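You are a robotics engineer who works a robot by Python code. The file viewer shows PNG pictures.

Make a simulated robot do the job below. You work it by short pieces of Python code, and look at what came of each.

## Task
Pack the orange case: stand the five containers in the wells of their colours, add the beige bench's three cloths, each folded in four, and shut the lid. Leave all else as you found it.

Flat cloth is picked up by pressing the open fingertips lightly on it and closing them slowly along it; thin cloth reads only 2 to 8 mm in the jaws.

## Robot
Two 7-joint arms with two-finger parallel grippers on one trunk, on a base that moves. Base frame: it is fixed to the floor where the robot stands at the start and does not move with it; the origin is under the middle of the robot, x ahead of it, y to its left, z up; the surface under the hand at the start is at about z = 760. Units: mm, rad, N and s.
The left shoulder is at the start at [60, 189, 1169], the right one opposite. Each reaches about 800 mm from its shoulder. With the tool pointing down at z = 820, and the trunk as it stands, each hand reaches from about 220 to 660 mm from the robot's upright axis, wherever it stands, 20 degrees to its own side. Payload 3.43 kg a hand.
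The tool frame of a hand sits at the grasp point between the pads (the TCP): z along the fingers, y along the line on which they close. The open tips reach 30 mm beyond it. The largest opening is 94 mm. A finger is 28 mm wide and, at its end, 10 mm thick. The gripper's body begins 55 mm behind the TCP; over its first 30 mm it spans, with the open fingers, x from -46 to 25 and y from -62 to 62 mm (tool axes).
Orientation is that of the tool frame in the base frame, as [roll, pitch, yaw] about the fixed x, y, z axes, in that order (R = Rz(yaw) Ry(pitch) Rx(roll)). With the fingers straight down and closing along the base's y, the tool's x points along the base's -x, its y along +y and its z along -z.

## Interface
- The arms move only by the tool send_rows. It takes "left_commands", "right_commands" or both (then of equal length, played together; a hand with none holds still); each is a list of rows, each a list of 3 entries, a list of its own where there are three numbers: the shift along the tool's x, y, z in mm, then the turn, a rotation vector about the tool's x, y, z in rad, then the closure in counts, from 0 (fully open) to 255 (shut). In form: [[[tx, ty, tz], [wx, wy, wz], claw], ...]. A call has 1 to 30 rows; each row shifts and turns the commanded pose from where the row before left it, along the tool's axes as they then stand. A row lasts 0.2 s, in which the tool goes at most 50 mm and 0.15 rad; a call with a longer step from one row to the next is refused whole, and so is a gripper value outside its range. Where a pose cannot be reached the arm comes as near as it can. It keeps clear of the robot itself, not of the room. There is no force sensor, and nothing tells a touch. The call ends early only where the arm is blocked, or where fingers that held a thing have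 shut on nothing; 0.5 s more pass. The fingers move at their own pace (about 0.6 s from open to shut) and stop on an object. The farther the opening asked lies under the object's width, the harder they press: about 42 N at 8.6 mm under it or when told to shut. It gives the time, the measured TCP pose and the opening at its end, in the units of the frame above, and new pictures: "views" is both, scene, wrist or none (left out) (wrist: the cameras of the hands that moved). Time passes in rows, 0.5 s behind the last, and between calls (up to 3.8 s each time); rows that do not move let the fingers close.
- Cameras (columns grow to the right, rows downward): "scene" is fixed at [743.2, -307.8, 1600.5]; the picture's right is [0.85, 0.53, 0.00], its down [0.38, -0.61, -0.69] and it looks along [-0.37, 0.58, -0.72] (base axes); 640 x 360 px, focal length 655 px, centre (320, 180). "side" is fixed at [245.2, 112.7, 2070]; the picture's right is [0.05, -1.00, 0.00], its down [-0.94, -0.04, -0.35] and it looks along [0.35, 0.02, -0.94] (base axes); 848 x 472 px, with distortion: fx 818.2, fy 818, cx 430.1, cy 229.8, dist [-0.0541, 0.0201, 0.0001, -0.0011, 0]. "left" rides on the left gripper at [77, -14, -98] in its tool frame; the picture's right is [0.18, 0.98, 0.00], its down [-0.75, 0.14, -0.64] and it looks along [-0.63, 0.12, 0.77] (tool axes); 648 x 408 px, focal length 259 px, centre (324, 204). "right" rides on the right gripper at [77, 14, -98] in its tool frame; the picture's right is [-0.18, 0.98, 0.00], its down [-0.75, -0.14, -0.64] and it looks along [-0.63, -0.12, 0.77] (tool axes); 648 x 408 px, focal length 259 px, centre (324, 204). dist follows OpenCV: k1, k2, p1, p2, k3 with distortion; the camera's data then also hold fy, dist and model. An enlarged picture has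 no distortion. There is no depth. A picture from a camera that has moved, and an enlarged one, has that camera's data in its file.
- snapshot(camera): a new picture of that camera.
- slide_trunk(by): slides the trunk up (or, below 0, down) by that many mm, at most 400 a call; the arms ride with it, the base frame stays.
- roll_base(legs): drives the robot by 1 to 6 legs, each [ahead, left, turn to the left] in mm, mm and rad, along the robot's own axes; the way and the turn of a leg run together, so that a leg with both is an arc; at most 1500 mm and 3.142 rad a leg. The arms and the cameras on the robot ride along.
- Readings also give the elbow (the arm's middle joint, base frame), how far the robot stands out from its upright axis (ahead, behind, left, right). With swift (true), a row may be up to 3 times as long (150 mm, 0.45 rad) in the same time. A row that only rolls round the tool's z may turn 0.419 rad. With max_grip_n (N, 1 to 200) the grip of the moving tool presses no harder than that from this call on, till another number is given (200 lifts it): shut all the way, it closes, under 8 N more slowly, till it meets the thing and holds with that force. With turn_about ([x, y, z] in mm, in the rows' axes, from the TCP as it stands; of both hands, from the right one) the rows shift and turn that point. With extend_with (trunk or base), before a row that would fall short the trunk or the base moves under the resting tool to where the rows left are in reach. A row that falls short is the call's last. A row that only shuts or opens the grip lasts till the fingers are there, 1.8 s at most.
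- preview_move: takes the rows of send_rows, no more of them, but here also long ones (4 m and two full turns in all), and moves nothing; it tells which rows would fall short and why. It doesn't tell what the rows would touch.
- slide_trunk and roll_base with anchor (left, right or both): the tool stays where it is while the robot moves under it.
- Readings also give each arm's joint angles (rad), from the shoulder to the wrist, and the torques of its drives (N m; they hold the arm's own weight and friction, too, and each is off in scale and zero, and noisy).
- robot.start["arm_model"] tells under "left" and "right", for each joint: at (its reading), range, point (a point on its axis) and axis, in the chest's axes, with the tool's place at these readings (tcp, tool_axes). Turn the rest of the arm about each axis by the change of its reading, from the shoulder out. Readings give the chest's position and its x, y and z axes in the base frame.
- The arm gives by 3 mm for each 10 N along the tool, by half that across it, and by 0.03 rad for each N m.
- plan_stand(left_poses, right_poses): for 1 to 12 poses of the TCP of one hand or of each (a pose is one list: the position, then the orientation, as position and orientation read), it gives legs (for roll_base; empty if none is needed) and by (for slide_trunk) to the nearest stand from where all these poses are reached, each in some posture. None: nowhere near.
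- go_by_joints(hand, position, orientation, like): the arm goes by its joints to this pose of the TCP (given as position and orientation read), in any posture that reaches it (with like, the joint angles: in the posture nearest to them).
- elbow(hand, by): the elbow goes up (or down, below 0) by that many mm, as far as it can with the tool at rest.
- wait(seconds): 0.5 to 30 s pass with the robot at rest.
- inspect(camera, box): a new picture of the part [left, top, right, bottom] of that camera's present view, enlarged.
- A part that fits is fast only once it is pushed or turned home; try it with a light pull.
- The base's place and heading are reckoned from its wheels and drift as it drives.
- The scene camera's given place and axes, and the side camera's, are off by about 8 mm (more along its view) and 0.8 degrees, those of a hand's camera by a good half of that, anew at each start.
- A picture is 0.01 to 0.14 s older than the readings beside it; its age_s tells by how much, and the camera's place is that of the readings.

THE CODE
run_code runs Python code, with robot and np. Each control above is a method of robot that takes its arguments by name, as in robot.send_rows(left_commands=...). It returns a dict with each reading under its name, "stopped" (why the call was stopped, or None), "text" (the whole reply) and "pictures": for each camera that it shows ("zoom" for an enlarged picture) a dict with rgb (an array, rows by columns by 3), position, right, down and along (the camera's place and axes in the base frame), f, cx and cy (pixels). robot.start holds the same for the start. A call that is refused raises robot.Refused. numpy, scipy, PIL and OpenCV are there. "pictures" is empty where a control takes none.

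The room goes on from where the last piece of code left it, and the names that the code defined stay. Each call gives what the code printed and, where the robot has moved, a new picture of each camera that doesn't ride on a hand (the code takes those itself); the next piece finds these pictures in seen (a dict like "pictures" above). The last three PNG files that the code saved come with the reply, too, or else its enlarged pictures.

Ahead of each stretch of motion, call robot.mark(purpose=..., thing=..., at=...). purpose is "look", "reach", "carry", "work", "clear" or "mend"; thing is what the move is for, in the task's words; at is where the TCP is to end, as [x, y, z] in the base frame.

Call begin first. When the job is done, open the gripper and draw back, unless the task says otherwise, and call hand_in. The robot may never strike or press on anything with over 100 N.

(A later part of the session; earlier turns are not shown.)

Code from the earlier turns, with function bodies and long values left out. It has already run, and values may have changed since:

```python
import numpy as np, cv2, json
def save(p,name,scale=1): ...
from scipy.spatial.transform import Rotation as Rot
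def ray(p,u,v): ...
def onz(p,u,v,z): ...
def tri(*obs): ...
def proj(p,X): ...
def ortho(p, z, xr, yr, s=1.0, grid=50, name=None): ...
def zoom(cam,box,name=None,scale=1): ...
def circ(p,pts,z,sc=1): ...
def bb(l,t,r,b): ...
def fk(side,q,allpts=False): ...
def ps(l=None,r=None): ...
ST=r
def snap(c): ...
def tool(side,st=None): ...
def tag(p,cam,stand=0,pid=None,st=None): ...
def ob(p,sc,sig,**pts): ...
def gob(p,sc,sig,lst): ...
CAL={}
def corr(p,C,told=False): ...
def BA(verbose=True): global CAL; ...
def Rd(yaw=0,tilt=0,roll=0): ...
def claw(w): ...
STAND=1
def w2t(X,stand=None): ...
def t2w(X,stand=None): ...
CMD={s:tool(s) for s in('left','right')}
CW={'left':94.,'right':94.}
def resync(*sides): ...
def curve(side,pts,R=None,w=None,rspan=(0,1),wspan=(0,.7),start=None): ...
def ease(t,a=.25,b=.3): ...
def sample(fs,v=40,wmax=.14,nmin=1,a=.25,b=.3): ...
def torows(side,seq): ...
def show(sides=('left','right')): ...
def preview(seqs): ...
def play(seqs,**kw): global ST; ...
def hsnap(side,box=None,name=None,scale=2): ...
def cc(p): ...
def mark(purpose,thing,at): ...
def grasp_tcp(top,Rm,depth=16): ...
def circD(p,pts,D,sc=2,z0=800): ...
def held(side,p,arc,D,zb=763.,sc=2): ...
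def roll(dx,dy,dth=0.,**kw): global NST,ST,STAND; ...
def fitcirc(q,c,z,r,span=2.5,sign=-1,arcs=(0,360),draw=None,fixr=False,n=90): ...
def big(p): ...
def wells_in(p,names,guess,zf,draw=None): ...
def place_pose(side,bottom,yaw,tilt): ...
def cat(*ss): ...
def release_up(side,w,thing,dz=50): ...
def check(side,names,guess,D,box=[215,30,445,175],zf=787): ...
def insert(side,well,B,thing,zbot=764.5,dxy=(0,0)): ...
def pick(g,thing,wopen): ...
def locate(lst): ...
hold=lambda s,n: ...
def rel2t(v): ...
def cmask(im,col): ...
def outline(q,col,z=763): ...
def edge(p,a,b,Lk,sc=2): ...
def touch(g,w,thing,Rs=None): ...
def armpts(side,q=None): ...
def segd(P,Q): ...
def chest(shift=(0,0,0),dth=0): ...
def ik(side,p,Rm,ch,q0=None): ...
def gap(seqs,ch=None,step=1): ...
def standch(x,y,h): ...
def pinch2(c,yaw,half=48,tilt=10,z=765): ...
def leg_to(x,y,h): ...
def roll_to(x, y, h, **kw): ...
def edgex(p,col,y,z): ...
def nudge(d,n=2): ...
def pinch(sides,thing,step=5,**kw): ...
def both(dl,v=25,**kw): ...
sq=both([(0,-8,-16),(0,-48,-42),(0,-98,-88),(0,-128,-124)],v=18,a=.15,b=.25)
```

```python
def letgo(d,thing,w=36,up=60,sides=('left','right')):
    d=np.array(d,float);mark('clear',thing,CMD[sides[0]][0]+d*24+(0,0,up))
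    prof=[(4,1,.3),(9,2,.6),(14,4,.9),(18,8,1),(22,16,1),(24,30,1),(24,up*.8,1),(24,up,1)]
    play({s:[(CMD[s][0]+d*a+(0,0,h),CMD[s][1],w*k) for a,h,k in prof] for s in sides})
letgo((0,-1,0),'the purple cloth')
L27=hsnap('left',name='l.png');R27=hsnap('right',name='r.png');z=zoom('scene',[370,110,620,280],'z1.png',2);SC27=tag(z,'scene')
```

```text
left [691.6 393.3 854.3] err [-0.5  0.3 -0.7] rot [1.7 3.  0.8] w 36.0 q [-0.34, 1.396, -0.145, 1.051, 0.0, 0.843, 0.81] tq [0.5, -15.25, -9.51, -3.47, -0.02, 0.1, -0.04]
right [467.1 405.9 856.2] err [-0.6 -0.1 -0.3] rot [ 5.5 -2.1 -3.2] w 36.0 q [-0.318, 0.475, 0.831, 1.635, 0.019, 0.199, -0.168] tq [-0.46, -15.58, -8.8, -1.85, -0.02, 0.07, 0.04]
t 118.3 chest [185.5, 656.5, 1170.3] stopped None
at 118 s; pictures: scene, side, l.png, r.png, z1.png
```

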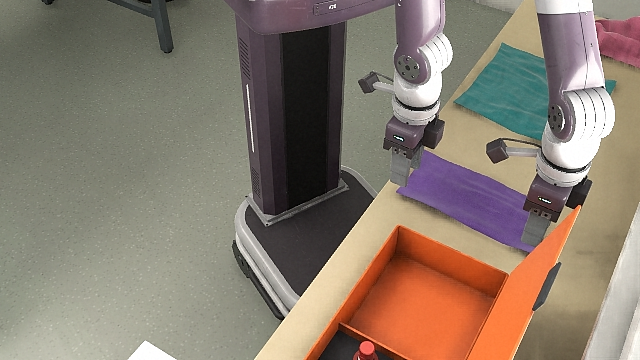

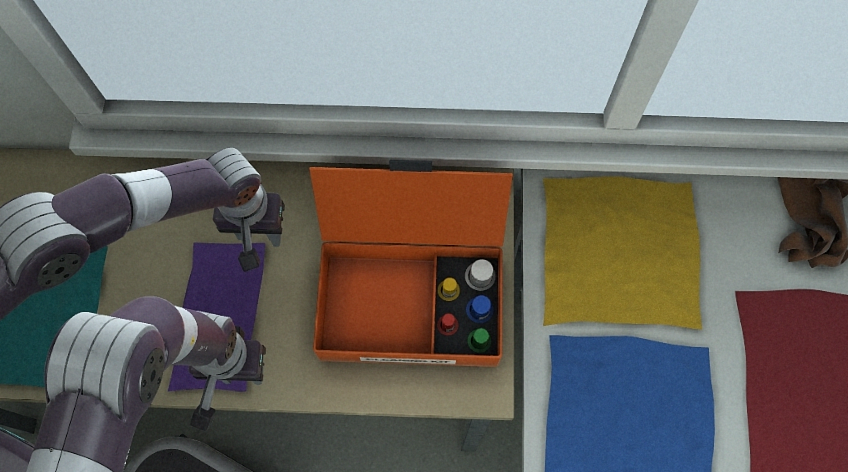

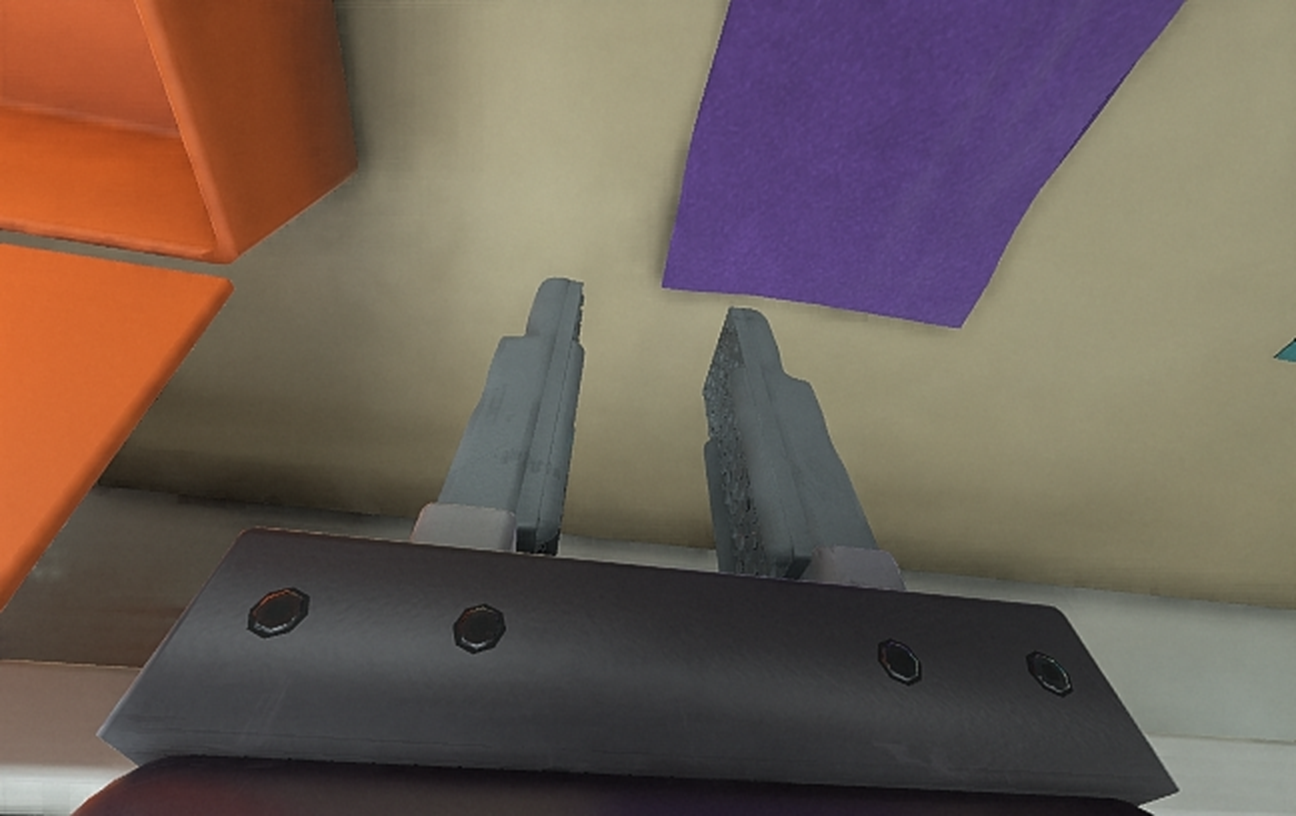

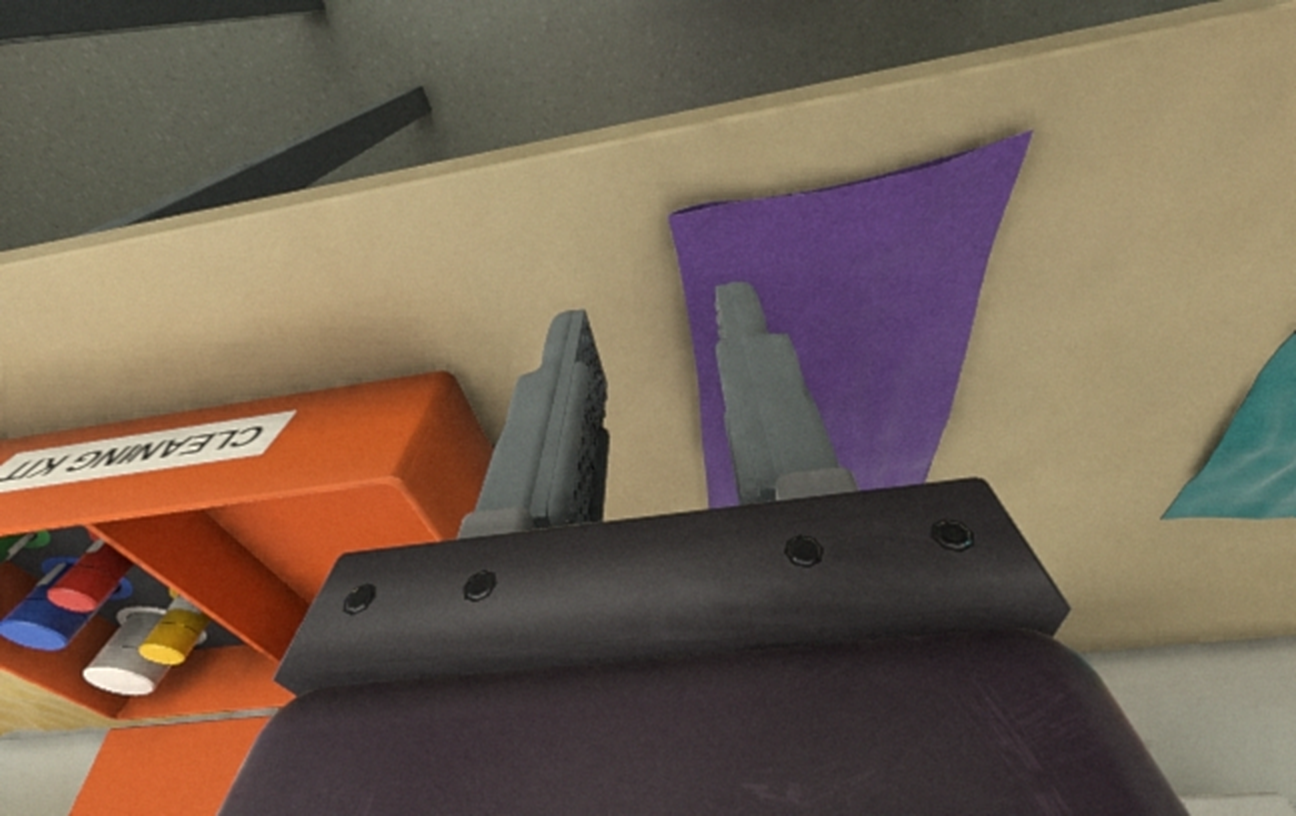

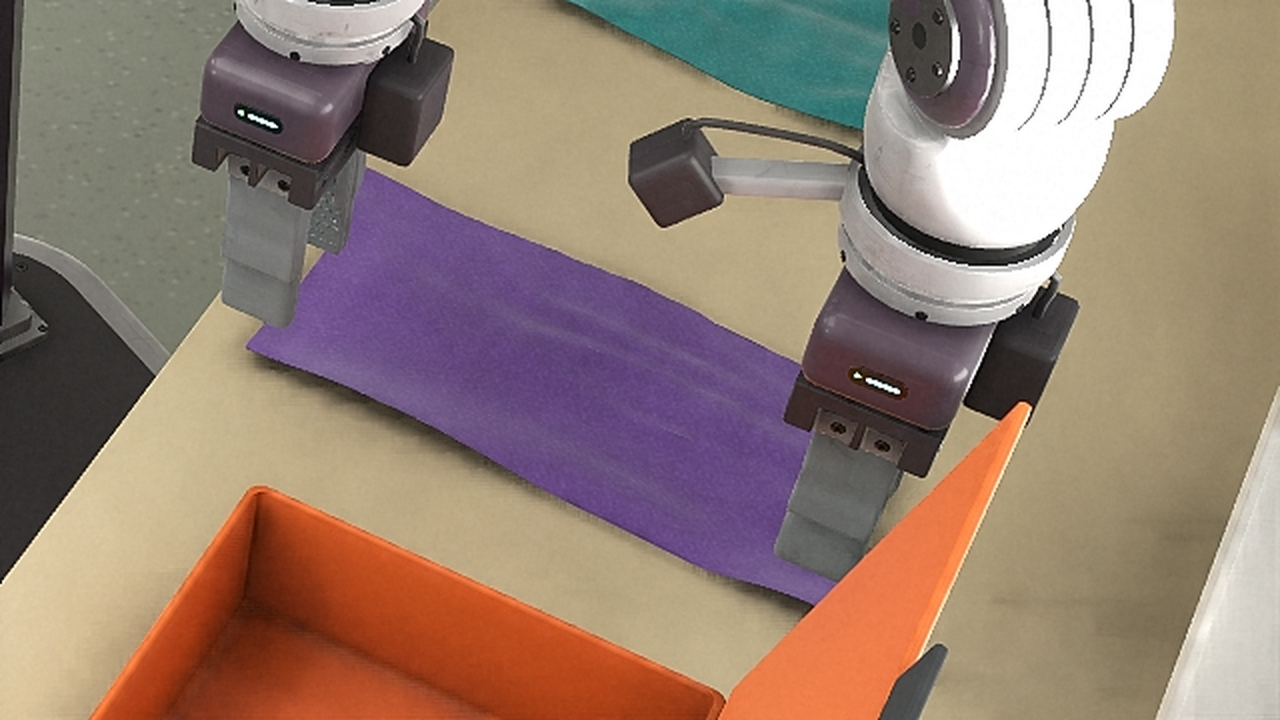

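```python
from scipy.spatial import cKDTree
def boxpts(lo,hi,st=8):
    g=[np.linspace(a,b,max(2,int((b-a)/st)+2)) for a,b in zip(lo,hi)];P=np.stack(np.meshgrid(*g),-1).reshape(-1,3)
    return P[((P==np.array(lo))|(P==np.array(hi))).any(1)]
def handpts(side,w):
    y=-14 if side=='left' else 14;a=np.linspace(0,2*np.pi,28,endpoint=False)
    L=[boxpts((-14,w/2,2),(14,w/2+10,30)),boxpts((-14,-w/2-10,2),(14,-w/2,30)),boxpts((-14,w/2,-55),(14,w/2+15,2)),boxpts((-14,-w/2-15,-55),(14,-w/2,2)),
       boxpts((-25,-46,-102),(25,46,-55)),boxpts((-46,-16,-105),(-25,16,-58)),boxpts((70,y-15,-122),(102,y+15,-90)),boxpts((30,y-8,-128),(80,y+8,-110))]
    L+=[np.c_[r*np.cos(a),r*np.sin(a),0*a+z] for z,r in[(-105,39),(-120,39),(-135,39),(-150,39),(-170,41),(-190,48),(-205,50),(-225,48)]]
    return np.concatenate(L)
def hgap(seqs):
    n=max(map(len,seqs.values()));out=[];cs=[]
    for i in range(n):
        P={}
        for s in CMD:
            p,Rm,w=seqs[s][min(i,len(seqs[s])-1)] if s in seqs else (*CMD[s],CW[s]);P[s]=p+handpts(s,w)@Rm.T
        out.append(int(cKDTree(P['left']).query(P['right'])[0].min()))
        sN=CAL['st_%s'%STAND];b=np.r_[ST['robot x, y, heading'][:2],0];W=b+(np.concatenate(list(P.values()))-b)@Rot.from_rotvec([0,0,sN[2]]).as_matrix().T+np.r_[sN[:2],0]
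        cs.append(int(CASE.query(W)[0].min()))
    print('hand gap',*out);print('case gap',*cs)
lidp=np.array([[692.5+46*t,y,833+174*t] for t in np.linspace(0,1,45) for y in np.linspace(15,306,70)])
CASE=cKDTree(np.concatenate([boxpts((512,15,761),(516,305,832),4),boxpts((688,15,761),(692,305,832),4),boxpts((512,301,761),(692,305,832),4),boxpts((512,15,761),(692,19,832),4),boxpts((516,119,761),(688,125,803),4),boxpts((536,29,787),(675,110,820),5),lidp]))
q=cc(L27);f1,f2=onz(q,663/2,287/2,763),onz(q,961/2,328/2,762);q=cc(R27);n1,n2=onz(q,670/2,214/2,765),onz(q,1032/2,130/2,763.5);print(f1,f2,n1,n2)
c=(f1+f2+n1+n2)/4;d=(f1+f2-n1-n2);syaw=np.degrees(np.arctan2(d[1],d[0]));print(c,syaw,np.linalg.norm(d)/2)
P2=pinch2(c,syaw,43,7,762);H2={s:v[0]+(0,0,45) for s,v in P2.items()};print(H2)
sl=sample({'left':curve('left',[(660,500,865),H2['left']+(20,15,12),H2['left']],P2['left'][1],44)},v=30)['left']
sr=sample({'right':curve('right',[(480,400,865),H2['right']+(-20,-12,12),H2['right']],P2['right'][1],44)},v=30)['right']
sq={'left':sl,'right':sr};full={s:l+[(P2[s][0],P2[s][1],44)] for s,l in sq.items()}
hgap(full);gap(full,step=2);preview(full)
```

```text
[705.4 402.  763. ] [705.1 525.  762. ] [453.  414.7 765. ] [451.4 540.  763.5]
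[578.7 470.4 763.4] -3.145425169950208 253.3714718389637
{'left': array([581.3, 517. , 836.8]), 'right': array([576.2, 423.8, 836.8])}
hand gap 71 60 49 45 54 66 62 56 43 37 35 28 22 17 21 16
case gap 54 61 71 68 67 69 72 76 81 88 89 86 83 82 38 38
arm gap 174 180 176 164 154 144 133 130 126 q [-0.29, 0.8, 0.72, 1.43, 0.69, 0.14, -1.53] [-0.35, 0.91, 0.73, 1.05, 0.26, 0.48, -1.9]
16 rows: every row is in reach
at 118 s; pictures: scene, side
```

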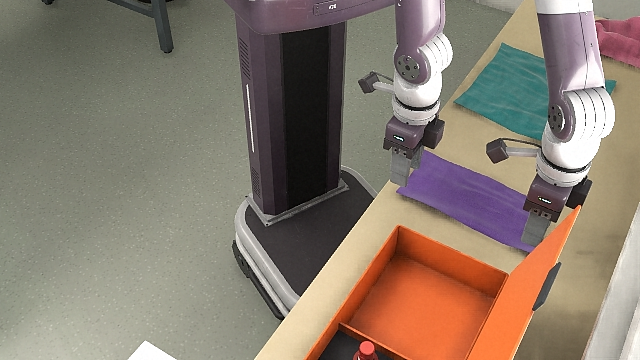

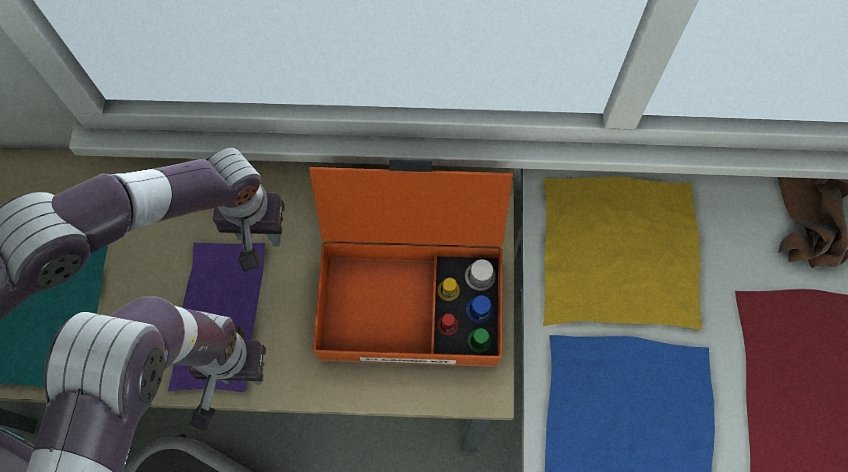

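```python
P2=pinch2(c,syaw,45,7,762);H2={s:v[0]+(0,3 if s=='left' else -3,45) for s,v in P2.items()}
sq=sample({'left':curve('left',[(660,505,865),H2['left']+(20,18,12),H2['left']],P2['left'][1],44),'right':curve('right',[(480,395,865),H2['right']+(-20,-15,12),H2['right']],P2['right'][1],44)},v=30)
hgap(sq);mark('reach','the purple cloth',P2['left'][0]);play(sq)
L28=hsnap('left',name='l.png');R28=hsnap('right',name='r.png');z=zoom('scene',[340,40,640,280],'z1.png',2)
```

```text
hand gap 71 62 53 51 63 76 74 68 59 54 53 44 35 28 26
case gap 54 62 68 64 62 63 64 67 71 76 83 88 85 82 81
left [581.3 522.1 836.6] err [-0.1  0.1 -0.2] rot [ 1.2  0.3 -3.9] w 42.0 q [-0.279, 0.792, 0.447, 1.726, 0.761, 0.131, -1.613] tq [0.82, -11.73, -6.86, -1.62, 0.03, 0.16, -0.09]
right [576.  420.4 836.3] err [-0.1  1.6 -0.5] rot [-0.3 -1.6 -2.5] w 42.0 q [-0.337, 0.759, 0.747, 1.136, 0.244, 0.522, -1.881] tq [-0.63, -19.24, -10.21, -2.95, 0.0, 0.07, 0.04]
t 121.8 chest [185.7, 656.8, 1170.5] stopped None
at 122 s; pictures: scene, side, l.png, r.png, z1.png
```

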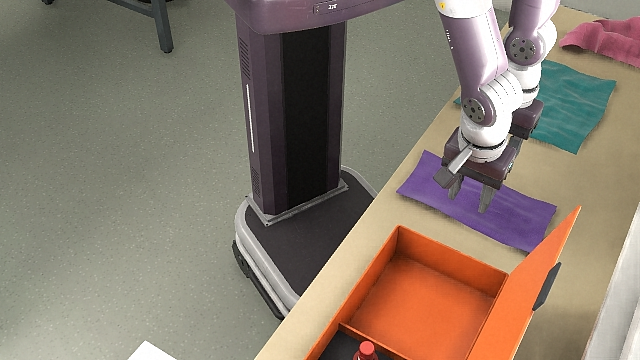

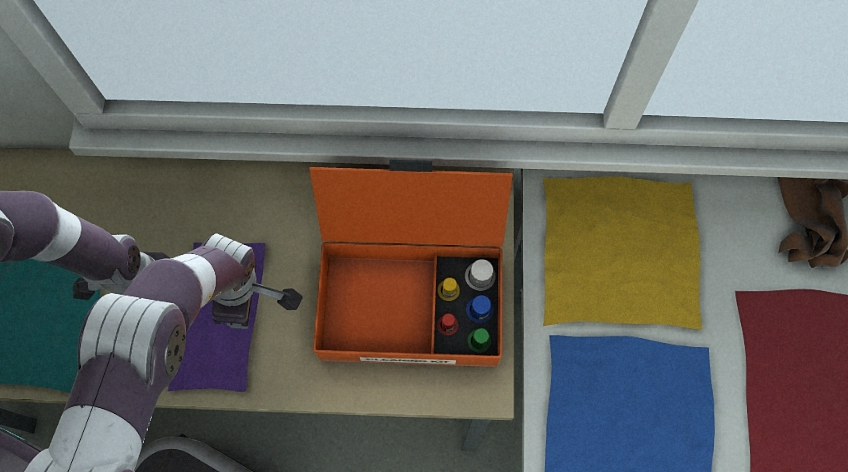

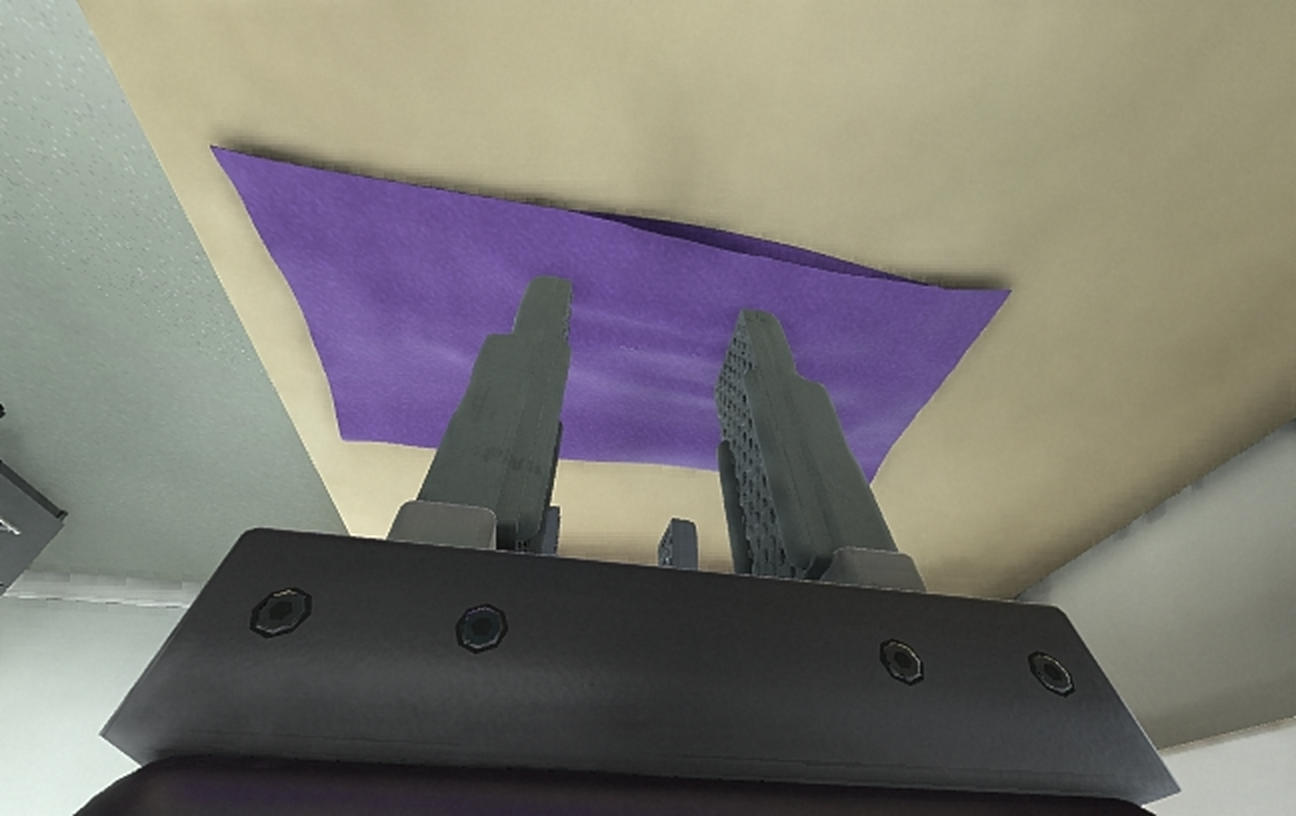

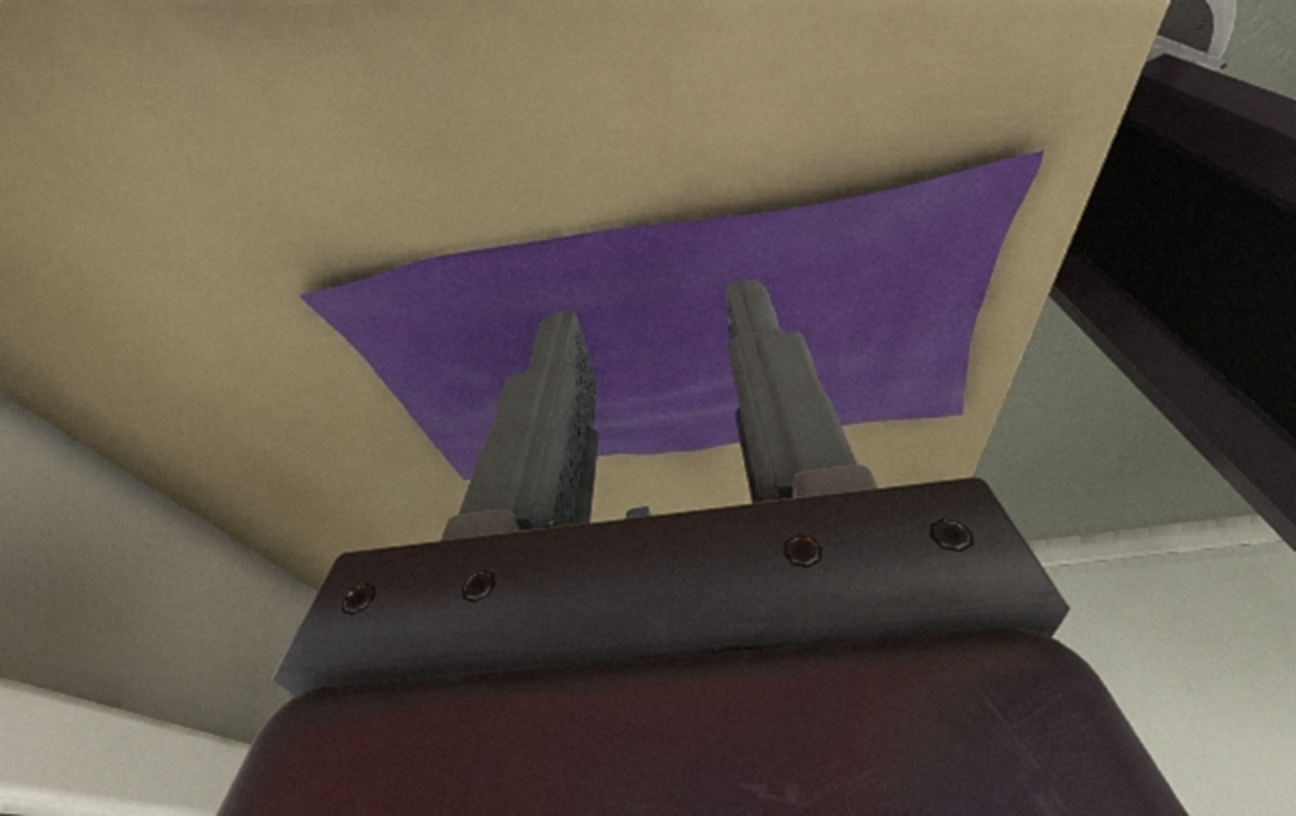

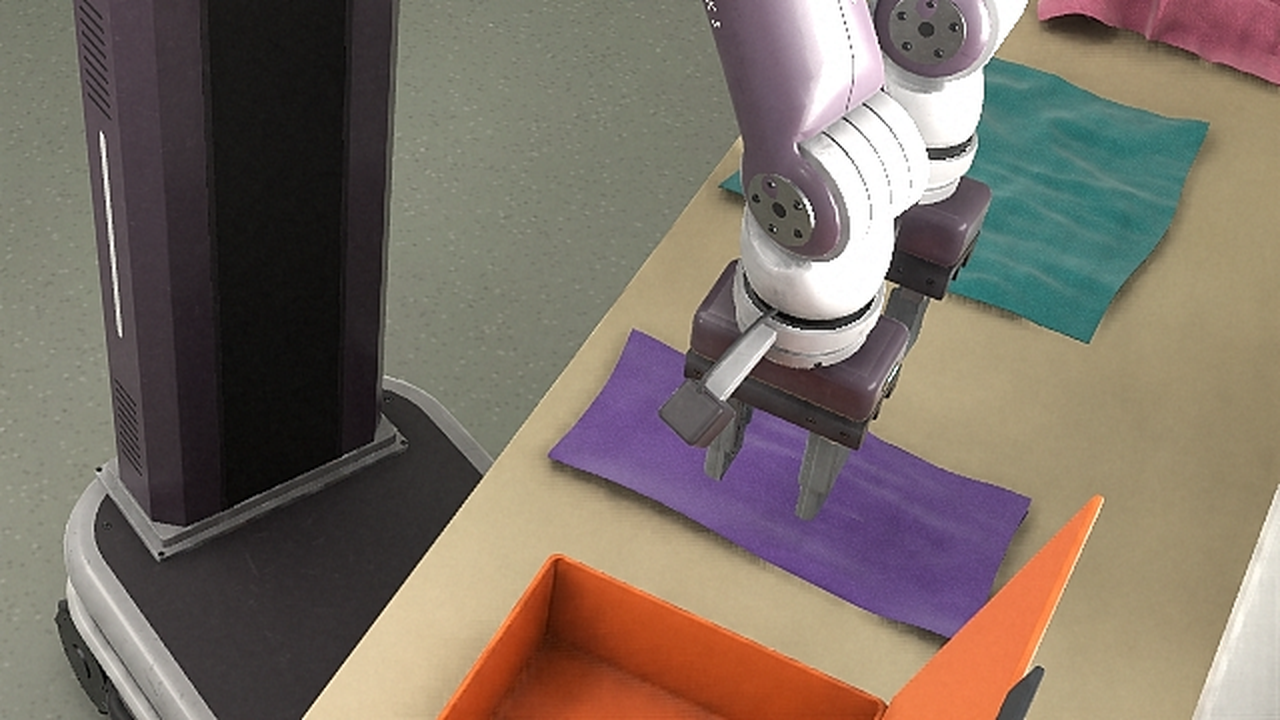

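```python
a,b=edge(L28,(210,146),(1012,290),251);a2,b2=edge(R28,(300,295),(1043,151),251)
ql,qr=cc(L28),cc(R28)
el=onz(ql,660/2,234/2,763);print('left top edge',el,'lower',onz(ql,660/2,219/2,761.5),[onz(ql,u/2,v/2,763) for u,v in[(590,215),(730,250)]])
er=onz(qr,640/2,224/2,764);print('crease',er)
xl=(a[0]+b[0])/2;xr=(a2[0]+b2[0])/2
def tip2tcp(tip,Rm): return np.array(tip,float)-30*Rm[:,2]
gl=tip2tcp([xl,el[1]-16,761.7],P2['left'][1]);gr=tip2tcp([xr,er[1]+16.5,761.7],P2['right'][1]);print(gl,gr)
hgap({'left':[(gl,P2['left'][1],44)],'right':[(gr,P2['right'][1],44)]})
```

```text
left [452.7 536.3 763. ] [704. 522. 763.] len 251.8 ->z 763.5 mid [578.3 529.2 763. ]
right [706.9 404.1 763. ] [450.7 415.5 763. ] len 256.4 ->z 766.5 mid [578.8 409.8 763. ]
left top edge [582.2 526.6 763. ] lower [581.6 530.7 761.5] [array([560., 530., 763.]), array([605.3, 524. , 763. ])]
crease [576.9 407.5 764. ]
[578.5 514.2 791.5] [578.6 420.4 791.5]
hand gap 16
case gap 37
at 122 s; pictures: none, as the robot has not moved
```

```python
gl[2]=791.;gr[2]=791.;gr[1]-=.7
touch({'left':gl,'right':gr},42,'the purple cloth')
L29=hsnap('left',[220,100,440,230],'l.png');R29=hsnap('right',[220,100,440,230],'r.png')
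```

```text
left [578.1 515.  791.8] err [-0.4  0.8  0.8] rot [ 0.2 -0.4 -2.8] w 42.0 q [-0.298, 0.855, 0.609, 1.515, 0.855, 0.119, -1.688] tq [0.5, -10.03, -6.21, -1.01, -0.11, 0.14, -0.02]
right [578.2 421.4 792.3] err [-0.4  1.7  1.3] rot [-2.4 -3.4 -1.7] w 42.0 q [-0.34, 0.906, 0.735, 1.037, 0.26, 0.483, -1.899] tq [-0.21, -17.62, -8.1, -2.11, -0.01, 0.11, 0.06]
t 123.4 chest [185.1, 657.1, 1170.7] stopped None
at 123 s; pictures: scene, side, l.png, r.png
```

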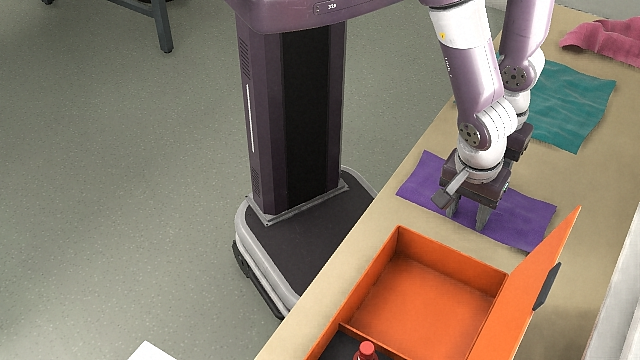

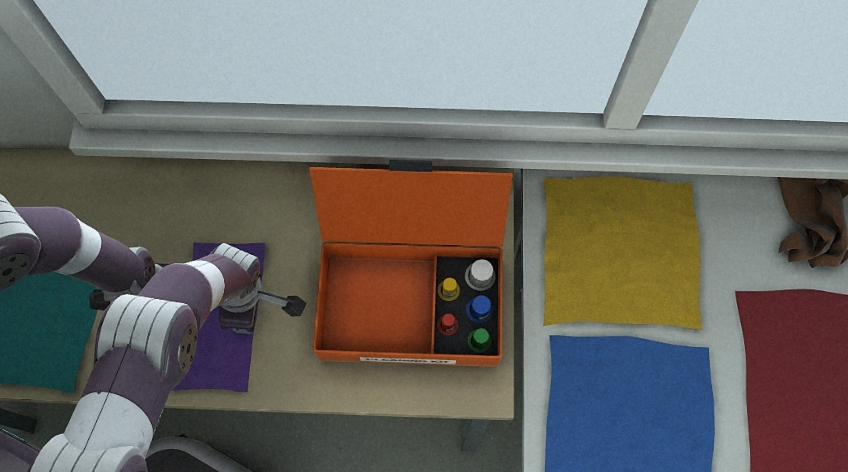

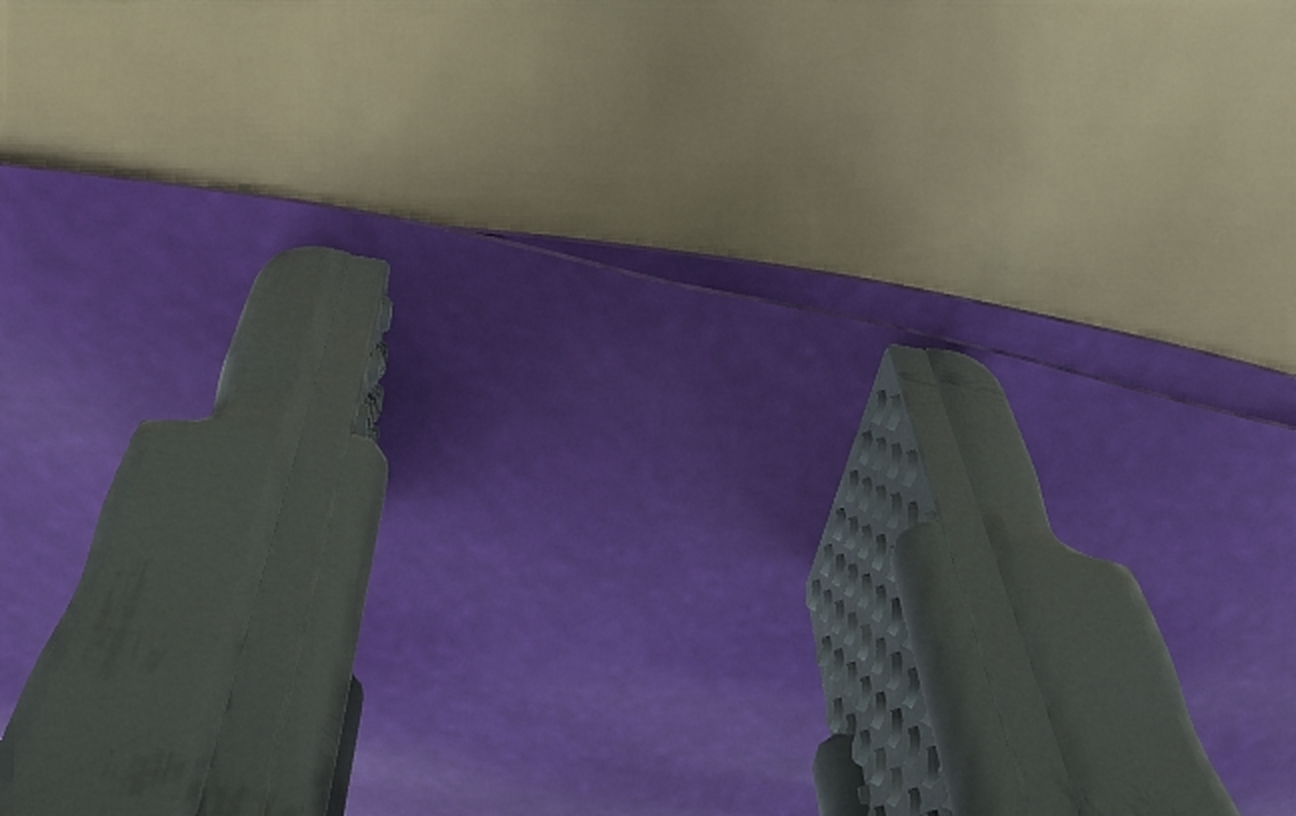

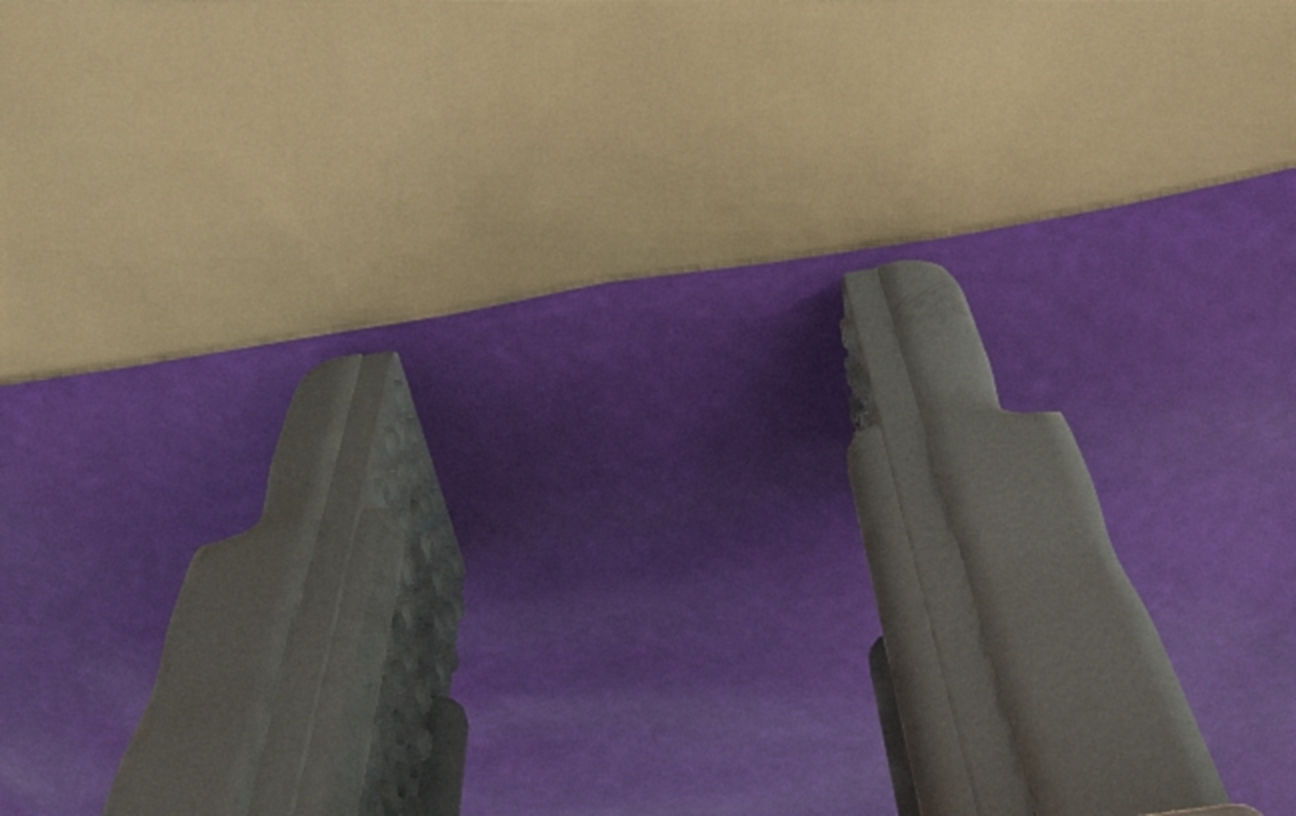

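```python
def pinch(dz,thing,n=11):
    s0=list(dz)[0];mark('reach',thing,CMD[s0][0]+(0,0,-dz[s0]))
    sq={}
    for s,d in dz.items():
        p,Rm=CMD[s];w=CW[s];d0=d-.08*n
        sq[s]=[(p+(0,0,-d0),Rm,w)]+[(p+(0,0,-d0-.08*(i+1)),Rm,w*(1-(i+1)/n)) for i in range(n)]+[(p+(0,0,-d),Rm,0.)]
    play(sq)
pinch({'left':1.8,'right':1.1},'the purple cloth')
L30=hsnap('left',[220,100,440,230],'l.png');R30=hsnap('right',[220,100,440,230],'r.png');L30f=hsnap('left',name='lf.png')
```

```text
left [578.4 514.6 791.7] err [-0.1  0.4  2.5] rot [-4.  -3.4  1.5] w 2.4 q [-0.298, 0.848, 0.625, 1.503, 0.864, 0.119, -1.691] tq [0.59, -9.11, -4.79, -0.87, -0.01, 0.11, -0.04]
right [578.6 421.6 792.2] err [0.  1.9 2.3] rot [-3.4 -3.4  2.3] w 2.4 q [-0.34, 0.909, 0.731, 1.035, 0.257, 0.487, -1.899] tq [0.36, -16.46, -7.26, -1.77, -0.06, -0.05, 0.01]
t 137.8 chest [184.4, 657.3, 1170.7] stopped None
at 138 s; pictures: scene, side, l.png, r.png, lf.png
```

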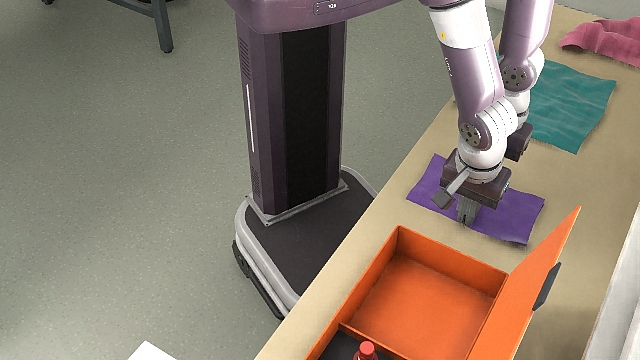

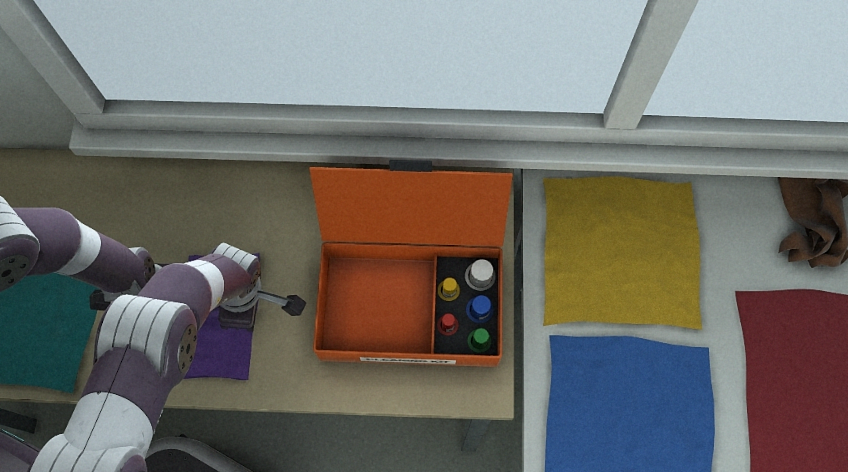

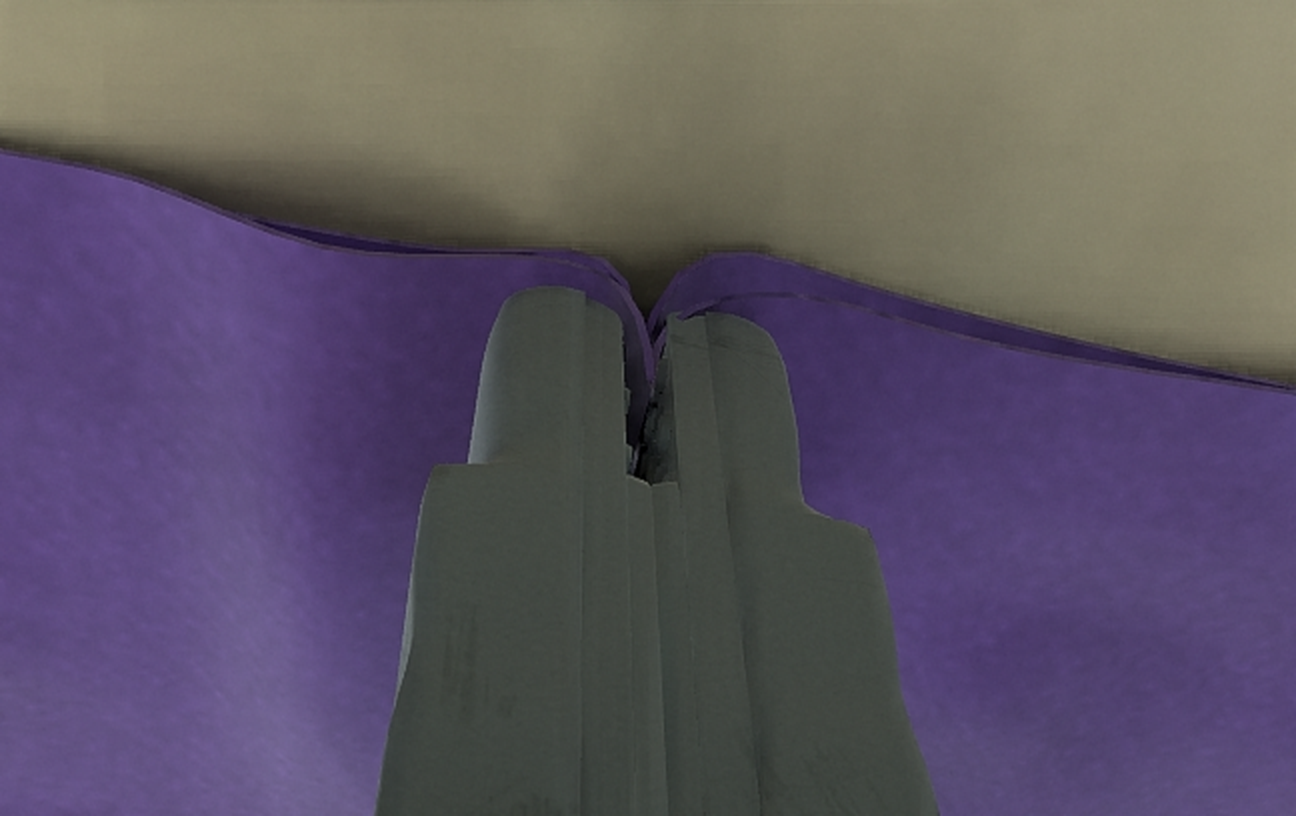

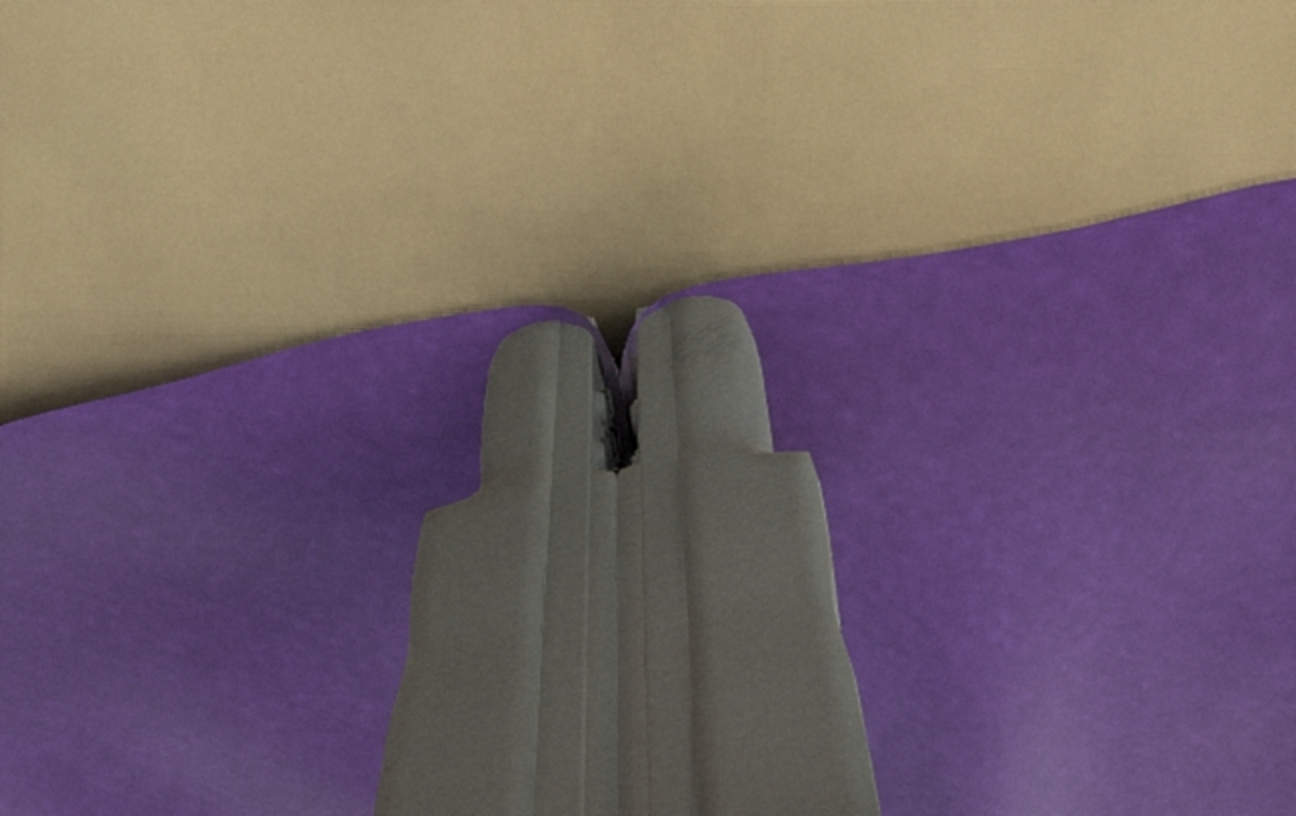

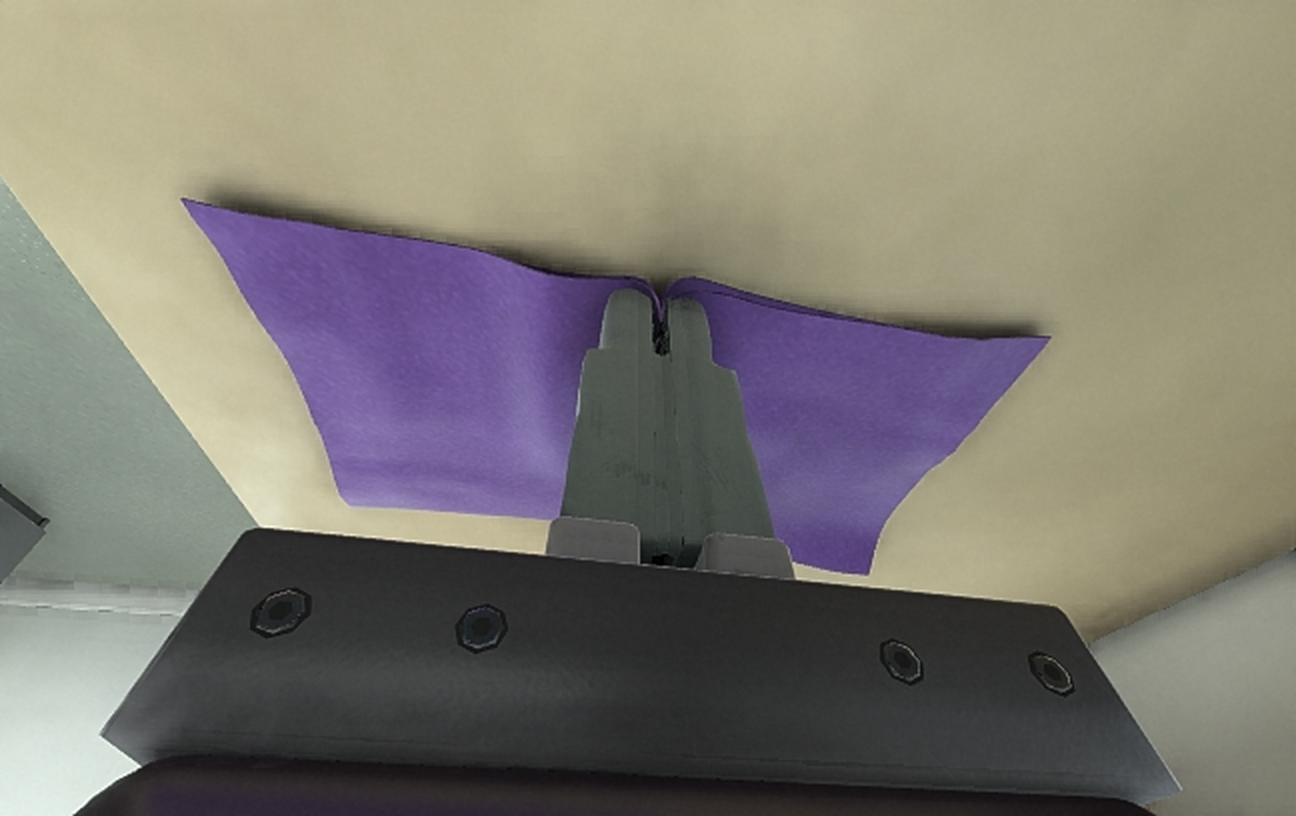

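```python
sq=both([(0,0,50),(0,0,200)],v=25)
gap(sq,step=3);preview(sq)
mark('work','the purple cloth, second fold',sq['left'][-1][0]);play(sq)
L31=hsnap('left',name='l.png');R31=hsnap('right',name='r.png');z=zoom('scene',[340,20,640,260],'z1.png',2)
```

```text
arm gap 127 127 127 127 127 q [-0.3, 0.48, 0.2, 1.96, 0.22, 0.43, -1.03] [-0.34, 0.43, 0.64, 1.3, 0.17, 0.8, -1.79]
11 rows: every row is in reach
left [577.5 514.1 988.6] err [-1.  -0.1 -0.6] rot [ 0.1 -1.6  1.3] w 2.4 q [-0.302, 0.536, 0.084, 2.035, 0.223, 0.41, -1.031] tq [0.71, -9.89, -6.92, -2.06, -0.08, 0.24, -0.03]
right [578.6 421.4 989.4] err [ 0.   1.7 -0.5] rot [1.8 0.3 4.7] w 2.4 q [-0.34, 0.417, 0.642, 1.307, 0.173, 0.791, -1.794] tq [0.45, -17.47, -10.94, -3.84, 0.02, -0.07, -0.03]
t 140.5 chest [185.2, 656.8, 1170.6] stopped None
at 141 s; pictures: scene, side, l.png, r.png, z1.png
```

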